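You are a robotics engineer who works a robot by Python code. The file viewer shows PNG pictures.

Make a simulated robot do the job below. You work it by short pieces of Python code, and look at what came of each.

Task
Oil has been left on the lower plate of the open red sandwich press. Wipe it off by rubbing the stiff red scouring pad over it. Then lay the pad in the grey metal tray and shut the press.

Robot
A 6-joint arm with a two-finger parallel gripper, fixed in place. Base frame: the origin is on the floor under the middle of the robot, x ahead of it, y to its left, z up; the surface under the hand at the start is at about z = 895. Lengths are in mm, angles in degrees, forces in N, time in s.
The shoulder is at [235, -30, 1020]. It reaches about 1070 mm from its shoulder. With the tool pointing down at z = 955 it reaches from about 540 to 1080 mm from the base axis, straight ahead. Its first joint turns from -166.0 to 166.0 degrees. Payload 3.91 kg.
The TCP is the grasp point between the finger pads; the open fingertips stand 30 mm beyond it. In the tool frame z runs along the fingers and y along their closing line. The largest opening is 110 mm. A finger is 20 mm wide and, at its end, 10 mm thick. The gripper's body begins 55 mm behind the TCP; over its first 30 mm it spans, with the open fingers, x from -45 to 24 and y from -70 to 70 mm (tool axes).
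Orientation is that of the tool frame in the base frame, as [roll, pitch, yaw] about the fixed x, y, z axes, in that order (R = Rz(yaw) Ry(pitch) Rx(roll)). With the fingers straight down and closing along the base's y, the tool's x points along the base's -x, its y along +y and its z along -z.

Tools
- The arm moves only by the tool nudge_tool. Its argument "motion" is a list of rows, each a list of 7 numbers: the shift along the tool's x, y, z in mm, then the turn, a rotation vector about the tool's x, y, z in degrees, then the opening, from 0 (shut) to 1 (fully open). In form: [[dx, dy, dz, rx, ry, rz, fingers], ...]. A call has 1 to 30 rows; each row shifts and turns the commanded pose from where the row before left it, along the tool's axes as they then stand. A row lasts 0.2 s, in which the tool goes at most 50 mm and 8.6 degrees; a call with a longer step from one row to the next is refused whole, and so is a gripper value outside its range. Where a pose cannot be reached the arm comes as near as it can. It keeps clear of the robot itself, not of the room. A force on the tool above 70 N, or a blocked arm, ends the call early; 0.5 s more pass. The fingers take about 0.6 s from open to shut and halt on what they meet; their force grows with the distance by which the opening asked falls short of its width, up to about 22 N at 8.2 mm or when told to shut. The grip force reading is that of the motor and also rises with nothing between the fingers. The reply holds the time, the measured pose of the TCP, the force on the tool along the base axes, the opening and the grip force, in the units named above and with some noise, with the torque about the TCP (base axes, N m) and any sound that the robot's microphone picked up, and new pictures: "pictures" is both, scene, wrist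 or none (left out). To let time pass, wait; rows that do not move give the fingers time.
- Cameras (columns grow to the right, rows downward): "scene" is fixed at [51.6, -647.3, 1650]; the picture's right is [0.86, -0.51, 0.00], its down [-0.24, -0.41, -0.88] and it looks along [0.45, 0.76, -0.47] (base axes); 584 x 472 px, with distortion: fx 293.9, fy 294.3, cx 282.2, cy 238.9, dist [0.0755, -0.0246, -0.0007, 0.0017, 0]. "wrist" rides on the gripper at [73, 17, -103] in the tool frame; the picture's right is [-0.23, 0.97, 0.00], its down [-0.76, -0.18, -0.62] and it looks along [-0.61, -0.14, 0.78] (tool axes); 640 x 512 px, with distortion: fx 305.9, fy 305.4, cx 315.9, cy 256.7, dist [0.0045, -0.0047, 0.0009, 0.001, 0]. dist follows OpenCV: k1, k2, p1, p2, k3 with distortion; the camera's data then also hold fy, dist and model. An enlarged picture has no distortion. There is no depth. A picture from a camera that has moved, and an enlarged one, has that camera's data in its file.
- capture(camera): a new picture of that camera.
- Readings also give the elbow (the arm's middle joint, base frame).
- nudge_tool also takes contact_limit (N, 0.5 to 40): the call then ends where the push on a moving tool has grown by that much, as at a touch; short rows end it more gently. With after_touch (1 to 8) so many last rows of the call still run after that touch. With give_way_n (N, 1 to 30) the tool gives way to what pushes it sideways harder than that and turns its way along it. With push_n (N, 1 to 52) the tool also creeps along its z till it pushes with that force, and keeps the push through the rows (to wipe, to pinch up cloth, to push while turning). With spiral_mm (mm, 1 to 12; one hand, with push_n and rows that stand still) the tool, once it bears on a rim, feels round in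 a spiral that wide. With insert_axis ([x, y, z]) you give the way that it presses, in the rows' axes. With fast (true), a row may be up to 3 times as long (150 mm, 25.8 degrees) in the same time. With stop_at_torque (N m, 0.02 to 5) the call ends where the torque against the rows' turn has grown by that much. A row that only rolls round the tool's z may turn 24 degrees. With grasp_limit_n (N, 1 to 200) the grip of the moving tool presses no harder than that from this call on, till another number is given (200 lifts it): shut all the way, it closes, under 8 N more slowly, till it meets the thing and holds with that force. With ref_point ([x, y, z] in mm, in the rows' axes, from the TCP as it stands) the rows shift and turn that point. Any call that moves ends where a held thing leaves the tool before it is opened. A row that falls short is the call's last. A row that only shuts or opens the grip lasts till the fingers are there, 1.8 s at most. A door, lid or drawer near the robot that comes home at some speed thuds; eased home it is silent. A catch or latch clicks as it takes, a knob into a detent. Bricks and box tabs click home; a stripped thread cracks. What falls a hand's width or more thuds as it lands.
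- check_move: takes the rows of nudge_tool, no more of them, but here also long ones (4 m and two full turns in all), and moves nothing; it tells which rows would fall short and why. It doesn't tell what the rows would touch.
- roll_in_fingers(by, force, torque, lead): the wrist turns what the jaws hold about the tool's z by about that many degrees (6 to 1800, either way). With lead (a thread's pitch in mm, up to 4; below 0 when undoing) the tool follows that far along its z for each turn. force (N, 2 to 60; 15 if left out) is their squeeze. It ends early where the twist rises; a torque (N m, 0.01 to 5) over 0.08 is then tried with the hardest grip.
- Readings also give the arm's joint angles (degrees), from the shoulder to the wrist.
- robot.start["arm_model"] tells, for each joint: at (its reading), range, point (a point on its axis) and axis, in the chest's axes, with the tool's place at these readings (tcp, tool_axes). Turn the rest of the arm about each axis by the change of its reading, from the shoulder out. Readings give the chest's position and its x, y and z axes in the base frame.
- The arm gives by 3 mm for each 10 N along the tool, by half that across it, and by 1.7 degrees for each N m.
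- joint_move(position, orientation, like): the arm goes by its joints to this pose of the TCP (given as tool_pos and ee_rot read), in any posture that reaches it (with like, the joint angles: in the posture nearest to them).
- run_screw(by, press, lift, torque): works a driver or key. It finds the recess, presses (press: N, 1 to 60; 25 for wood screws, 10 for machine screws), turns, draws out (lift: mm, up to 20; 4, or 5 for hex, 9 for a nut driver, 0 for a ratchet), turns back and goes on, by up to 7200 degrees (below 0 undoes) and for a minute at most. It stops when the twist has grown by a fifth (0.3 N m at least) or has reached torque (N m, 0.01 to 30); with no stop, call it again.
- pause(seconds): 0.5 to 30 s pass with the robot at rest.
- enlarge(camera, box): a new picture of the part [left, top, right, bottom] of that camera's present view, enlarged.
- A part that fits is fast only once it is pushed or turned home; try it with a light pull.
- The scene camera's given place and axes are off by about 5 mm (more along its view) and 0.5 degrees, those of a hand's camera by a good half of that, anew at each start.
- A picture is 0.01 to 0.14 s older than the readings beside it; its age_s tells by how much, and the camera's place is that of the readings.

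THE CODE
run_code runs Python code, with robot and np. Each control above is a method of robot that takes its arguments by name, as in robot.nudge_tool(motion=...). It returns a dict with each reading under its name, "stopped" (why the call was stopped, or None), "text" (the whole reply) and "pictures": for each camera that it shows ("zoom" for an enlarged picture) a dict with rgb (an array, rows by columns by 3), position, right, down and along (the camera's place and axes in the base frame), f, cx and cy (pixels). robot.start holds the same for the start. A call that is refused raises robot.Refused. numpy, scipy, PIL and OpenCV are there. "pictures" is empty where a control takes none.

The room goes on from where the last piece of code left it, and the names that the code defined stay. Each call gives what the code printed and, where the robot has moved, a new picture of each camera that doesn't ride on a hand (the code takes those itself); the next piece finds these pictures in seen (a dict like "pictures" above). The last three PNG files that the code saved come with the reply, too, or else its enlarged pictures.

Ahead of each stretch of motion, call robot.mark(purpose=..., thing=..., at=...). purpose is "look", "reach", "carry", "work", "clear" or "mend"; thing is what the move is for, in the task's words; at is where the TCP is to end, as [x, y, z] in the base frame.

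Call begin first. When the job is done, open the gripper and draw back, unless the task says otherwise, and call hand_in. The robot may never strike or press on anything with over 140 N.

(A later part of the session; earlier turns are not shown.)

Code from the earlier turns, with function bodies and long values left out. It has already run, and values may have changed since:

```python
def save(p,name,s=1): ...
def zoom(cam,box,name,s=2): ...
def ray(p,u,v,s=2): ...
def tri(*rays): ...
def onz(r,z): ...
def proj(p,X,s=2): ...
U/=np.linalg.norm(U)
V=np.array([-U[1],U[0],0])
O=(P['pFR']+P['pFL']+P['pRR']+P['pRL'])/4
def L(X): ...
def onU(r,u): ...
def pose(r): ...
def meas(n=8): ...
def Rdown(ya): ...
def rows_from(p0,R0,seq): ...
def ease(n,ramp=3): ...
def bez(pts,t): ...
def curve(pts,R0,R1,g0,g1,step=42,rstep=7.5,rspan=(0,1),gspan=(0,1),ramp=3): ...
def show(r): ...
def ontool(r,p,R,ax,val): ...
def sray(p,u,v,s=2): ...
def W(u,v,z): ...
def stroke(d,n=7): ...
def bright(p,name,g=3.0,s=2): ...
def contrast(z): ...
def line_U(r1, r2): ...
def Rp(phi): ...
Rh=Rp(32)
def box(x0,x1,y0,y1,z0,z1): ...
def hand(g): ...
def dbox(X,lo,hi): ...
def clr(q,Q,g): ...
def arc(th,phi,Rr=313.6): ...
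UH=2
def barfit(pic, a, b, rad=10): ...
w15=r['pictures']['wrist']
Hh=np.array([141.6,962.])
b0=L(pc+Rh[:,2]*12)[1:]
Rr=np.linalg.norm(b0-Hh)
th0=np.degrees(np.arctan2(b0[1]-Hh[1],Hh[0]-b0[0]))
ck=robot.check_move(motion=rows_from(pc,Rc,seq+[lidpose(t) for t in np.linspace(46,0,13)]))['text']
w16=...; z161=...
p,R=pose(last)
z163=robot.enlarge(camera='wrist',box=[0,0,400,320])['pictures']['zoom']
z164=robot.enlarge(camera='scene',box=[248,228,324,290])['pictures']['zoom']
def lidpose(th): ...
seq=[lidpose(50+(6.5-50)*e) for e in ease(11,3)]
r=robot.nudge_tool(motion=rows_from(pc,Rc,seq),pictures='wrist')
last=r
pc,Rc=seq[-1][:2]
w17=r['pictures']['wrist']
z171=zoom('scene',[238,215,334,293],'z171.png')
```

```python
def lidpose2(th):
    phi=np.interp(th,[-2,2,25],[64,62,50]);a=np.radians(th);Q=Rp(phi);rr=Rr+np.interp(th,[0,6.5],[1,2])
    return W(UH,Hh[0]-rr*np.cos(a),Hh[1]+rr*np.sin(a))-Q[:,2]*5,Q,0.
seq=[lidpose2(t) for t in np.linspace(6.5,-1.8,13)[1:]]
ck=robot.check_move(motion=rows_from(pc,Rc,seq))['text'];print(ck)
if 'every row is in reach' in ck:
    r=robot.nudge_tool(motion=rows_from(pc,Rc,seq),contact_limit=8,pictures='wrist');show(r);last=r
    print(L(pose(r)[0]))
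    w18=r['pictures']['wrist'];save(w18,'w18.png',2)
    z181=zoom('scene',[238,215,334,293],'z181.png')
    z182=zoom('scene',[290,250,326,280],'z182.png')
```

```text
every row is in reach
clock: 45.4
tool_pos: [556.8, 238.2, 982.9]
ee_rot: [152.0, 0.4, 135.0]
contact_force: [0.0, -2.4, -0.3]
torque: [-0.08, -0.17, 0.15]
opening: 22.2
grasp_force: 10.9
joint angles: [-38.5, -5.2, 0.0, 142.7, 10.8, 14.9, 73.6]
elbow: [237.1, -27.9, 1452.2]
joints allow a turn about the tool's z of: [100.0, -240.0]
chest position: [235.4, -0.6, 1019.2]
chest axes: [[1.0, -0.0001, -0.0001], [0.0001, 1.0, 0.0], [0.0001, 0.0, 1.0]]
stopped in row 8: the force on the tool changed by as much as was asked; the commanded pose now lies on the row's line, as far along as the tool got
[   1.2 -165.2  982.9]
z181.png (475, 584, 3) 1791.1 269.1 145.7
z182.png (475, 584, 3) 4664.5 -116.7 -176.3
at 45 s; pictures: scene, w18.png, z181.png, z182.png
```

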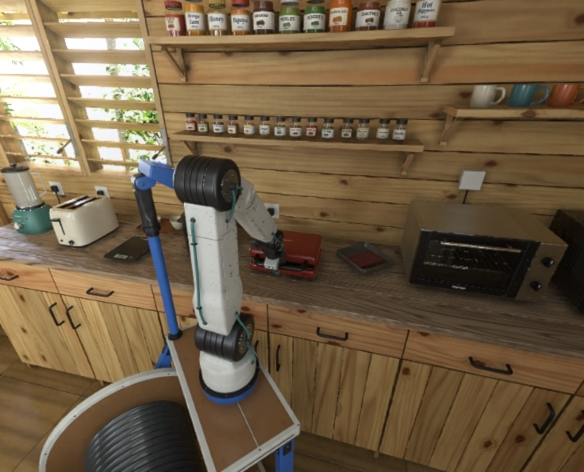

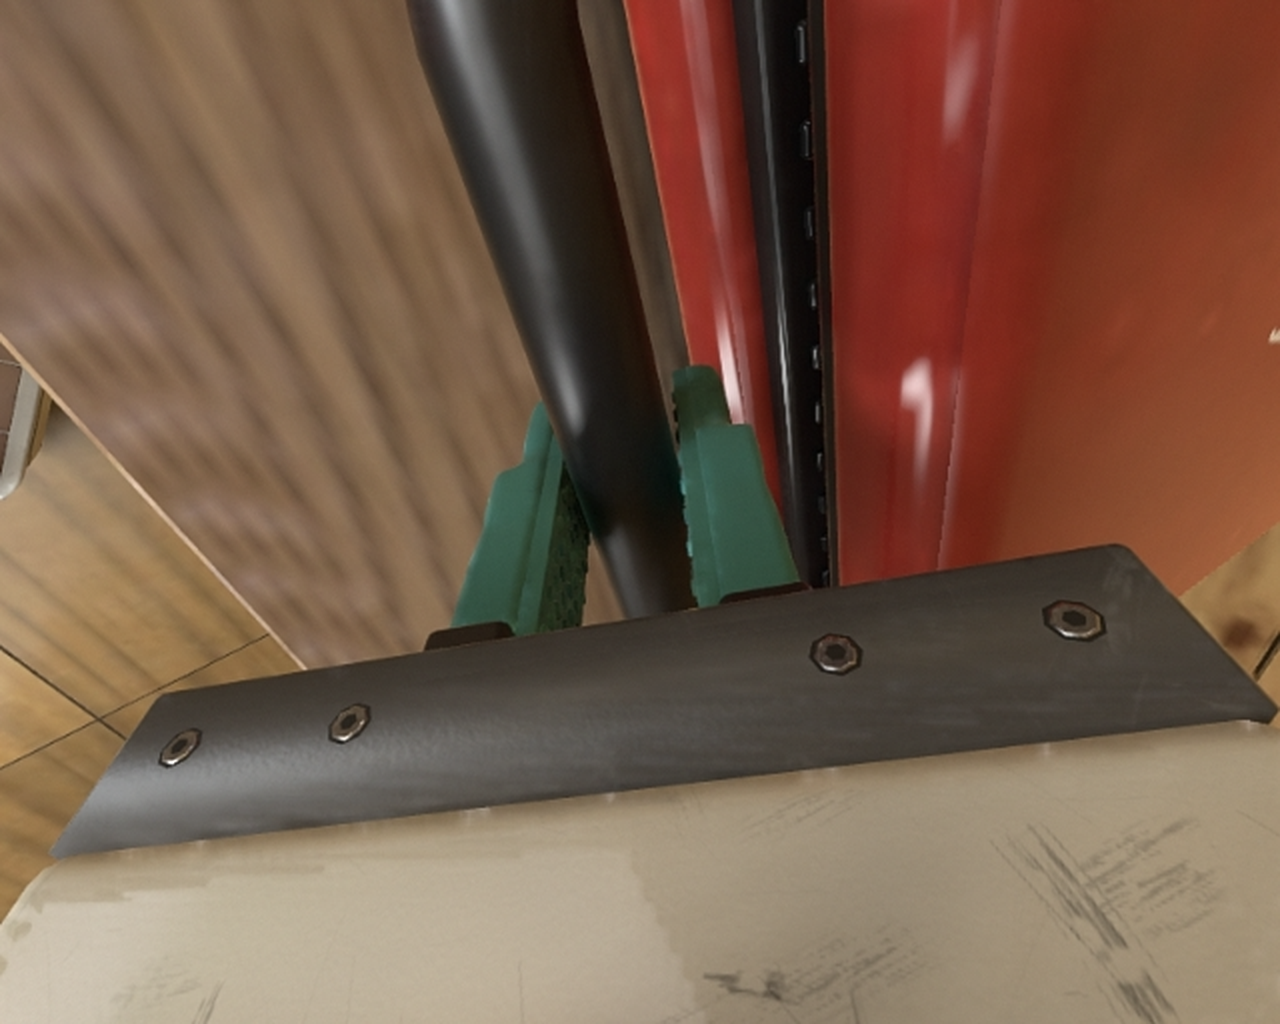

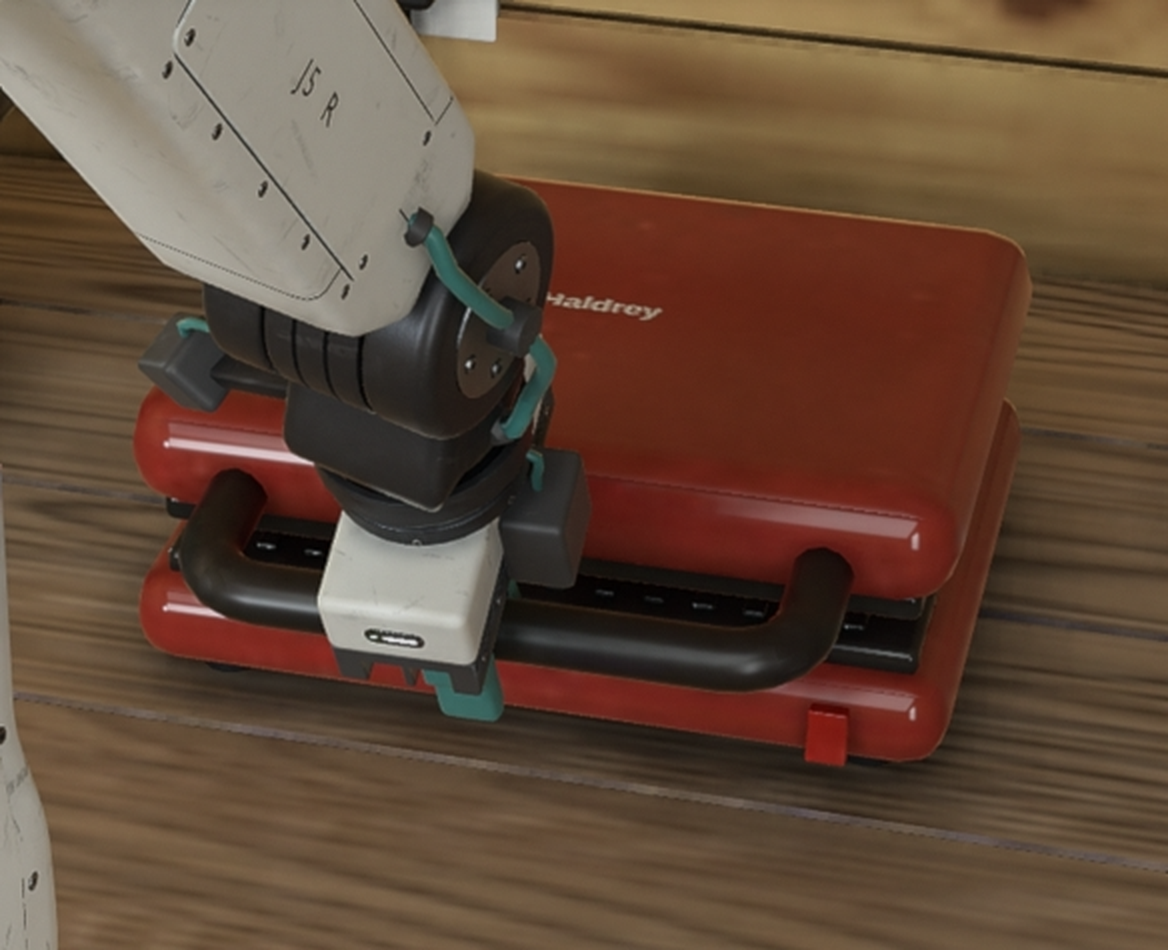

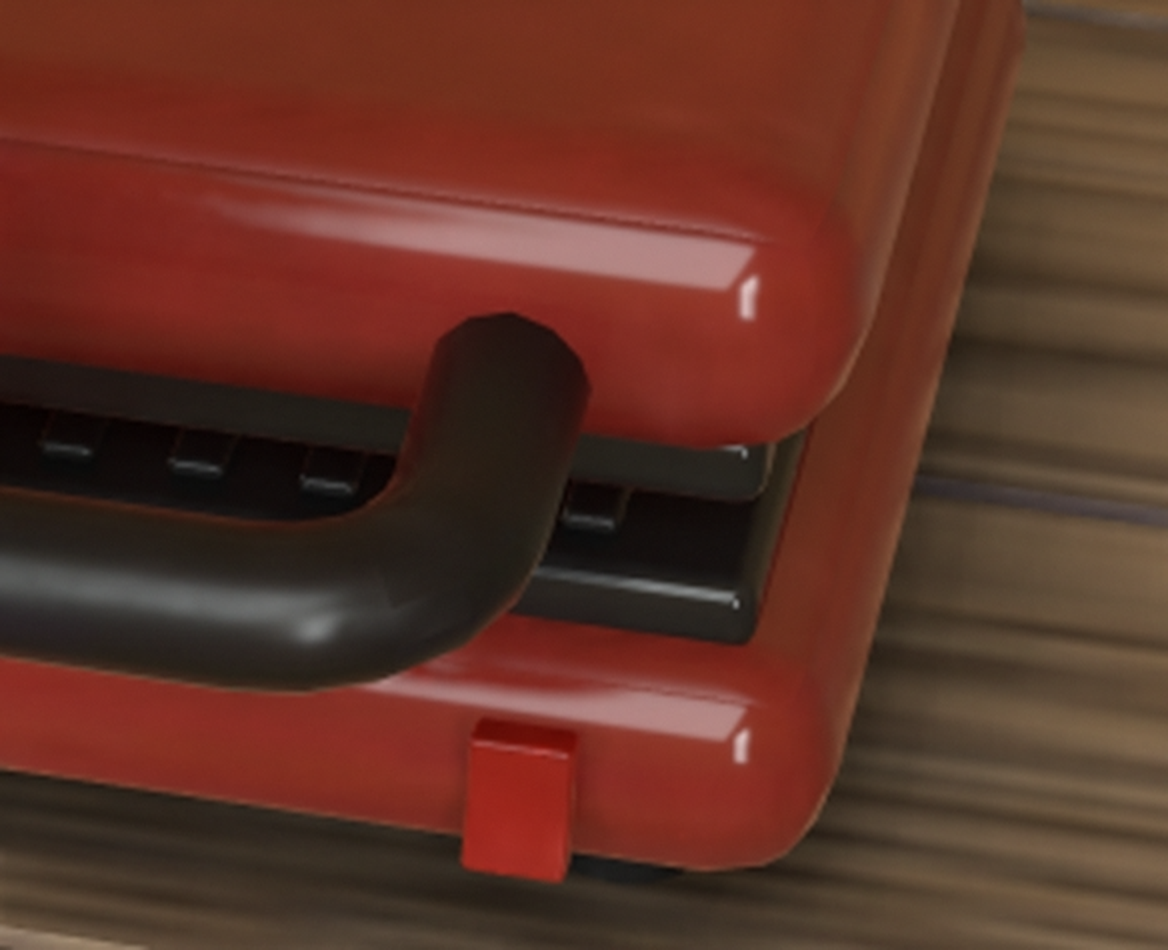

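```python
def onV(r,v):
    o,d=r;return L(o+d*(v-(o-O)@V)/(d@V))
print('lower plate front/rear',onV(sray(z161,915,657),-101),onV(sray(z161,992,379),102))
print('upper plate front lower edge',onV(sray(z181,920,619),-101))
print('lid top crease/rear outline',onV(sray(z181,900,512),-96),onV(sray(z181,970,229),103.4))
print('crease by both cameras',line_U(ray(w18,975,200),sray(z181,700,492)))
print('upper plate edge',line_U(ray(w18,815,200),sray(z181,620,582)))
z183=robot.enlarge(camera='scene',box=[290,228,335,284])['pictures']['zoom'];bright(z183,'z183.png',2)
```

```text
lower plate front/rear [ 143.5 -101.   952.6] [141.8 102.  953.5]
upper plate front lower edge [ 144.4 -101.   968.5]
lid top crease/rear outline [ 134.6  -96.  1007.5] [ 128.9  103.4 1018.1]
crease by both cameras (array([ -45.8, -122.2, 1020.8]), array([  69.6, -122.2, 1020.8]))
upper plate edge (array([ -36.2, -103.6,  968.1]), array([  38.1, -103.6,  968.1]))
at 45 s; pictures: z183.png
```

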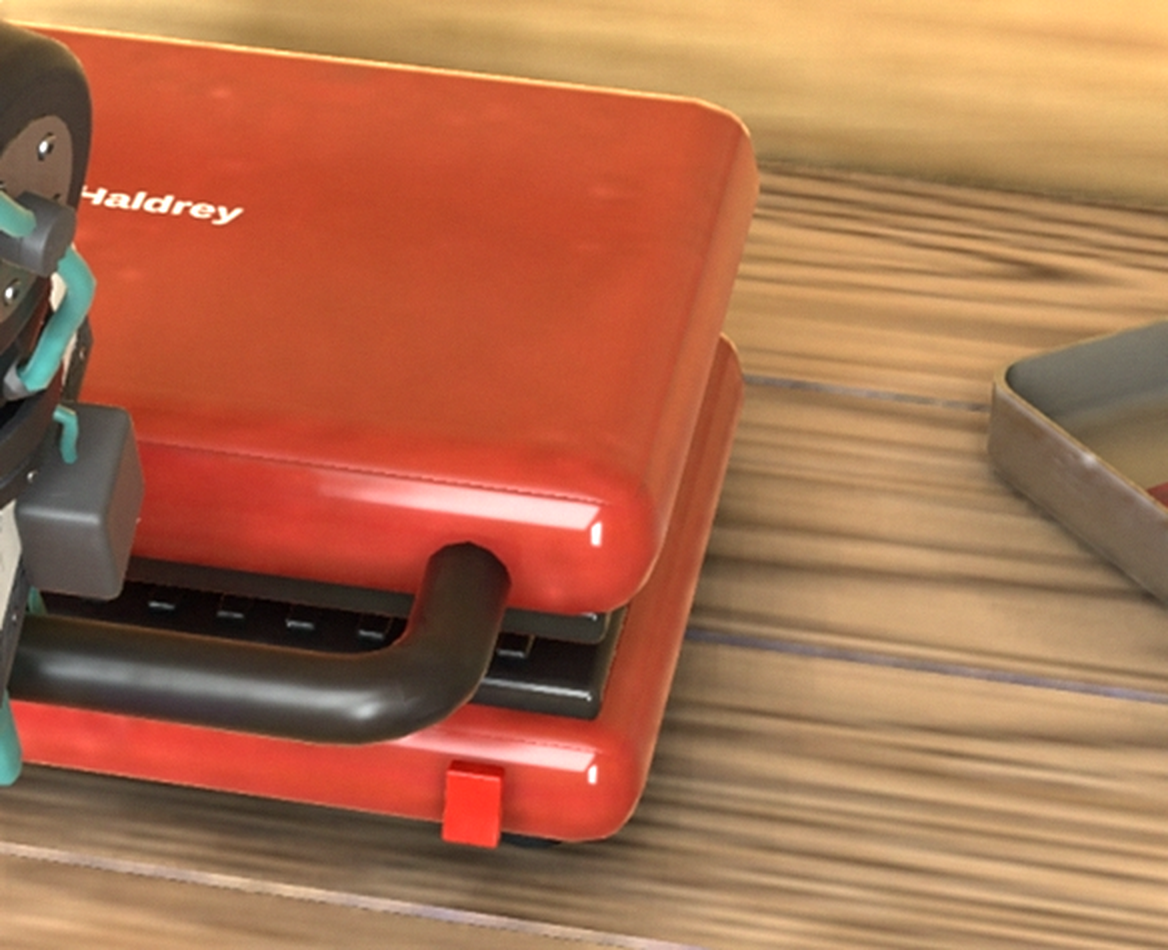

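```python
from scipy.ndimage import map_coordinates, gaussian_filter
def edge(pic,a,b,w=5,n=40,s=2):
    im=np.stack([gaussian_filter(pic['rgb'][...,c].astype(float),0.8) for c in range(3)],-1)
    a=(np.array(a)+.5)/s-.5;b=(np.array(b)+.5)/s-.5;d=(b-a)/np.linalg.norm(b-a);nn=np.array([-d[1],d[0]]);ts=np.arange(-w,w+.01,.1);out=[]
    for t in np.linspace(0,1,n):
        c=a+(b-a)*t;X=c+ts[:,None]*nn
        v=np.stack([map_coordinates(im[...,k],[X[:,1],X[:,0]],order=3) for k in range(3)],-1)
        g=np.linalg.norm(np.gradient(v,axis=0),axis=1);out.append(ts[np.argmax(g)])
    out=np.array(out);T=np.linspace(0,1,n);m=np.ones(n,bool)
    for i in range(4):
        co=np.polyfit(T[m],out[m],1);res=out-np.polyval(co,T);m=np.abs(res)<max(.3,2*res[m].std())
    A=a+nn*co[1];B=b+nn*(co[0]+co[1]);return (A+.5)*s-.5,(B+.5)*s-.5,res[m].std(),m.sum()
def nrm(pic,A,B):
    n=np.cross(sray(pic,*A)[1],sray(pic,*B)[1]);n/=np.linalg.norm(n);n*=np.sign(n@U);return np.array([n@U,n@V,n[2]])
def tilt(pic,l,b,w=3):
    el=edge(pic,*l,w=w);eb=edge(pic,*b,w=w);nl=nrm(pic,*el[:2]);nb=nrm(pic,*eb[:2]);yaw=-nb[1]/nb[0]
    print(el,eb,np.degrees(yaw));return np.degrees((nl[1]+nl[0]*yaw)/nl[2])
print('front up by',tilt(z183,((661,555),(755,203)),((646,780),(741,395))))
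print('front up by',tilt(z181,((960,556),(1028,298)),((951,715),(1017,445)),2))
print('before: front up by',tilt(z171,((963,520),(1030,290)),((951,715),(1017,445)),2))
```

```text
(array([659.9, 554.7]), array([755.5, 203.1]), np.float64(0.08099051321200837), np.int64(36)) (array([646.1, 780. ]), array([744. , 395.8]), np.float64(0.14285855802089734), np.int64(33)) -0.5085817414489474
front up by 0.45560504751433406
(array([960.7, 556.2]), array([1030.6,  298.7]), np.float64(0.1013037577297328), np.int64(36)) (array([951.2, 715. ]), array([1020.6,  445.9]), np.float64(0.07163272026953076), np.int64(36)) -0.42441403171609493
front up by -0.14574066412089387
(array([963.5, 520.2]), array([1031.9,  290.6]), np.float64(0.09902274399273239), np.int64(36)) (array([951.1, 715. ]), array([1020.6,  445.9]), np.float64(0.0669946293116475), np.int64(35)) -0.4105943989532642
before: front up by 3.214852800023397
at 45 s; pictures: none, as the robot has not moved
```

```python
p,R=pose(last)
end=W(UH,-190,1150)
robot.mark(purpose='clear',thing='lid of the sandwich press',at=end.round(0).tolist())
seq=curve([p,p-R[:,2]*70,end],R,Rp(70),0.37,1,step=35,rspan=(0.3,1),gspan=(0.3,0.8))
ck=robot.check_move(motion=rows_from(p,R,seq))['text'];print(ck)
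if 'every row is in reach' in ck:
    r=robot.nudge_tool(motion=[[0,0,0,0,0,0,0.37]]);print(r['opening'],r['contact_force'],r['stopped'])
    if r['opening']>35:
        r=robot.nudge_tool(motion=rows_from(p,R,seq),pictures='wrist');show(r);last=r
        save(r['pictures']['wrist'],'w19.png',2)
z191=zoom('scene',[235,190,405,328],'z191.png')
z192=zoom('scene',[238,215,334,293],'z192.png')
print('front up by',tilt(z192,((960,556),(1028,298)),((951,715),(1017,445)),2))
```

```text
every row is in reach
41.0 [-0.2, 0.0, 0.0] None
clock: 48.0
tool_pos: [540.5, 219.1, 1148.9]
ee_rot: [160.1, -0.4, 134.4]
contact_force: [0.3, 0.1, -1.0]
torque: [0.0, 0.02, 0.03]
opening: 110.1
grasp_force: 0.0
joint angles: [-37.8, -18.2, 0.0, 127.0, 3.3, 51.4, 81.8]
elbow: [158.3, -88.7, 1441.6]
joints allow a turn about the tool's z of: [90.0, -250.0]
chest position: [235.4, -0.6, 1019.2]
chest axes: [[1.0, 0.0, -0.0001], [0.0, 1.0, 0.0], [0.0001, 0.0, 1.0]]
z191.png (475, 584, 3) 1018.7 163.9 168.6
z192.png (475, 584, 3) 1791.1 269.1 145.7
(array([960.7, 556.2]), array([1030.5,  298.7]), np.float64(0.11559029238845732), np.int64(36)) (array([951.2, 715.1]), array([1020.6,  445.9]), np.float64(0.06772018111158824), np.int64(35)) -0.42344777253289195
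front up by -0.18178174187246132
at 48 s; pictures: scene, w19.png, z191.png, z192.png
```

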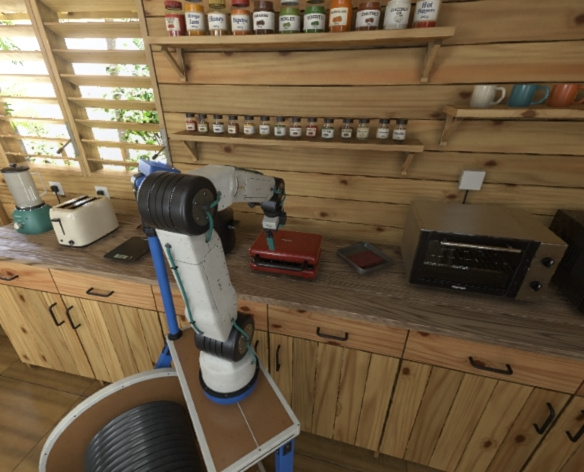

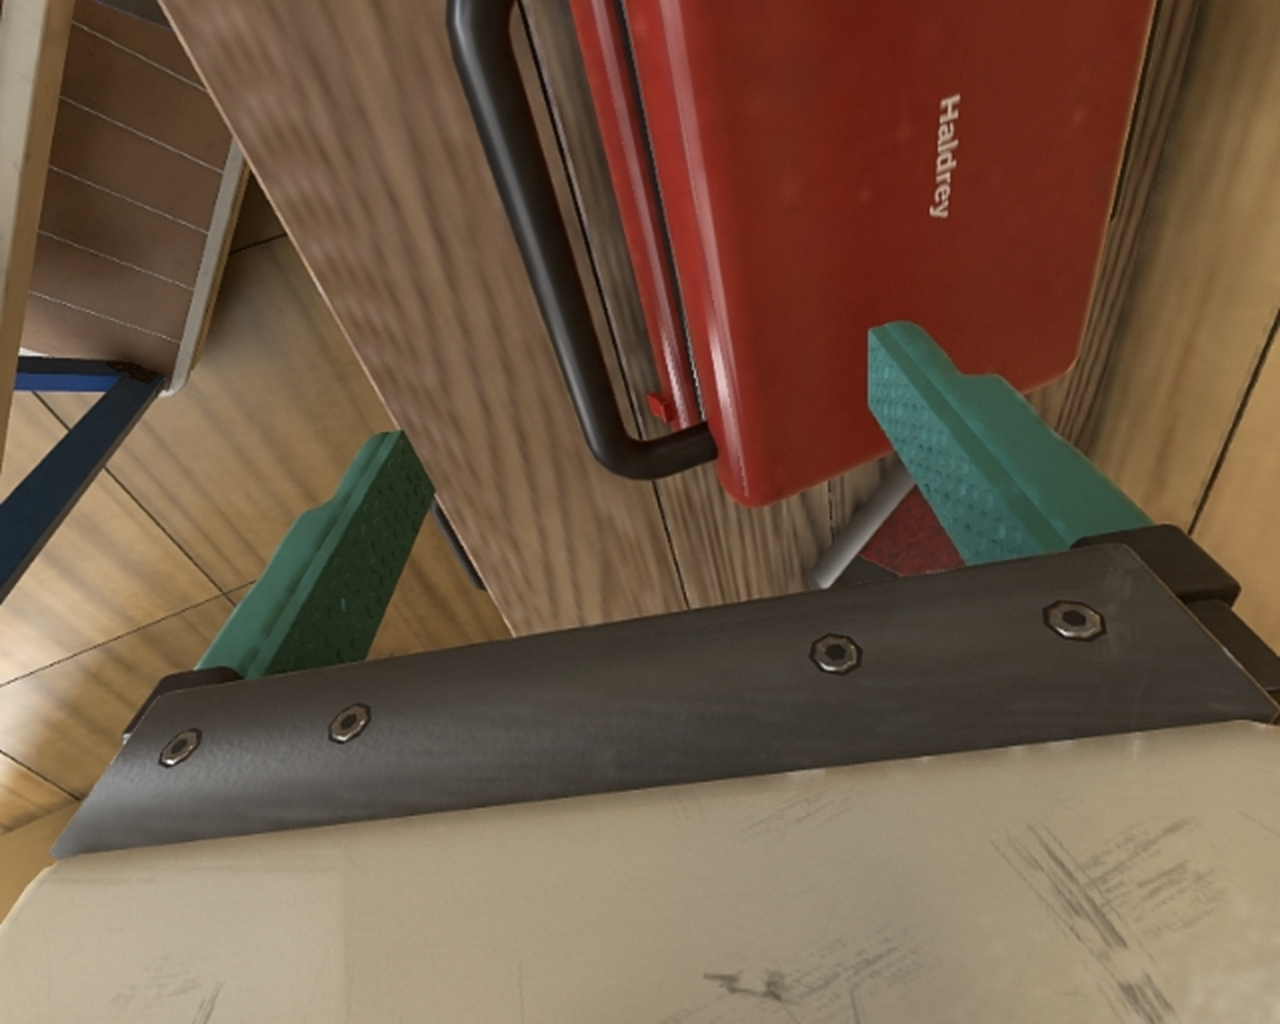

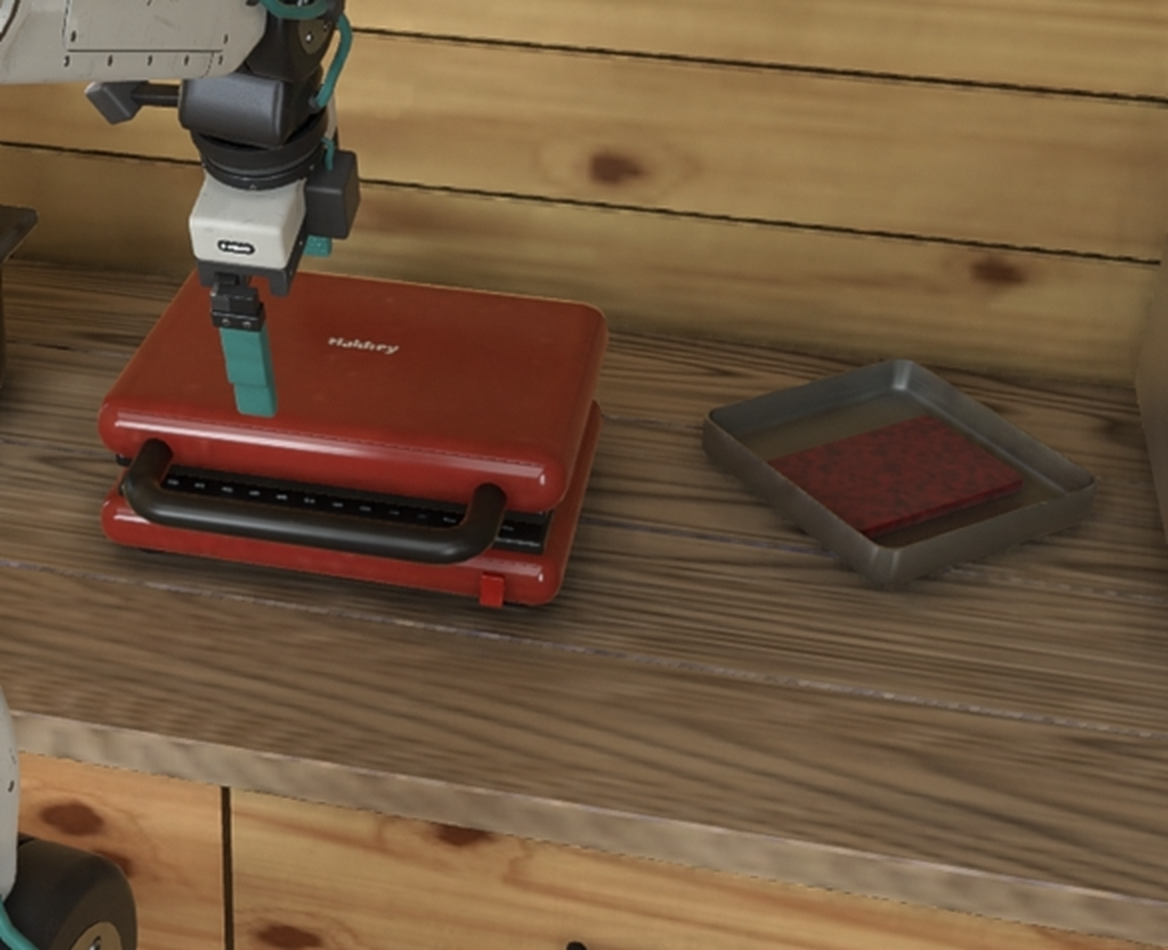

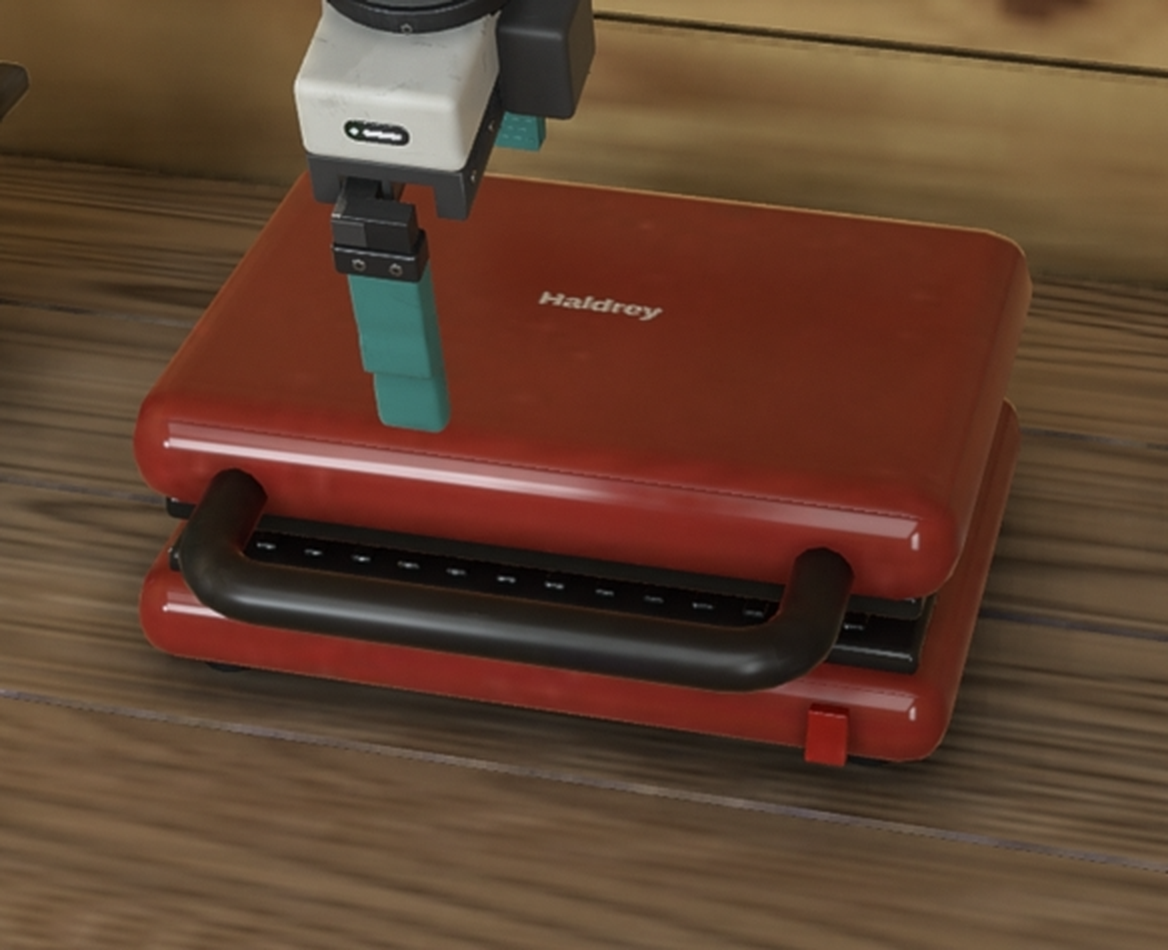

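Request:
hand_in()

```text
Handed in.
```

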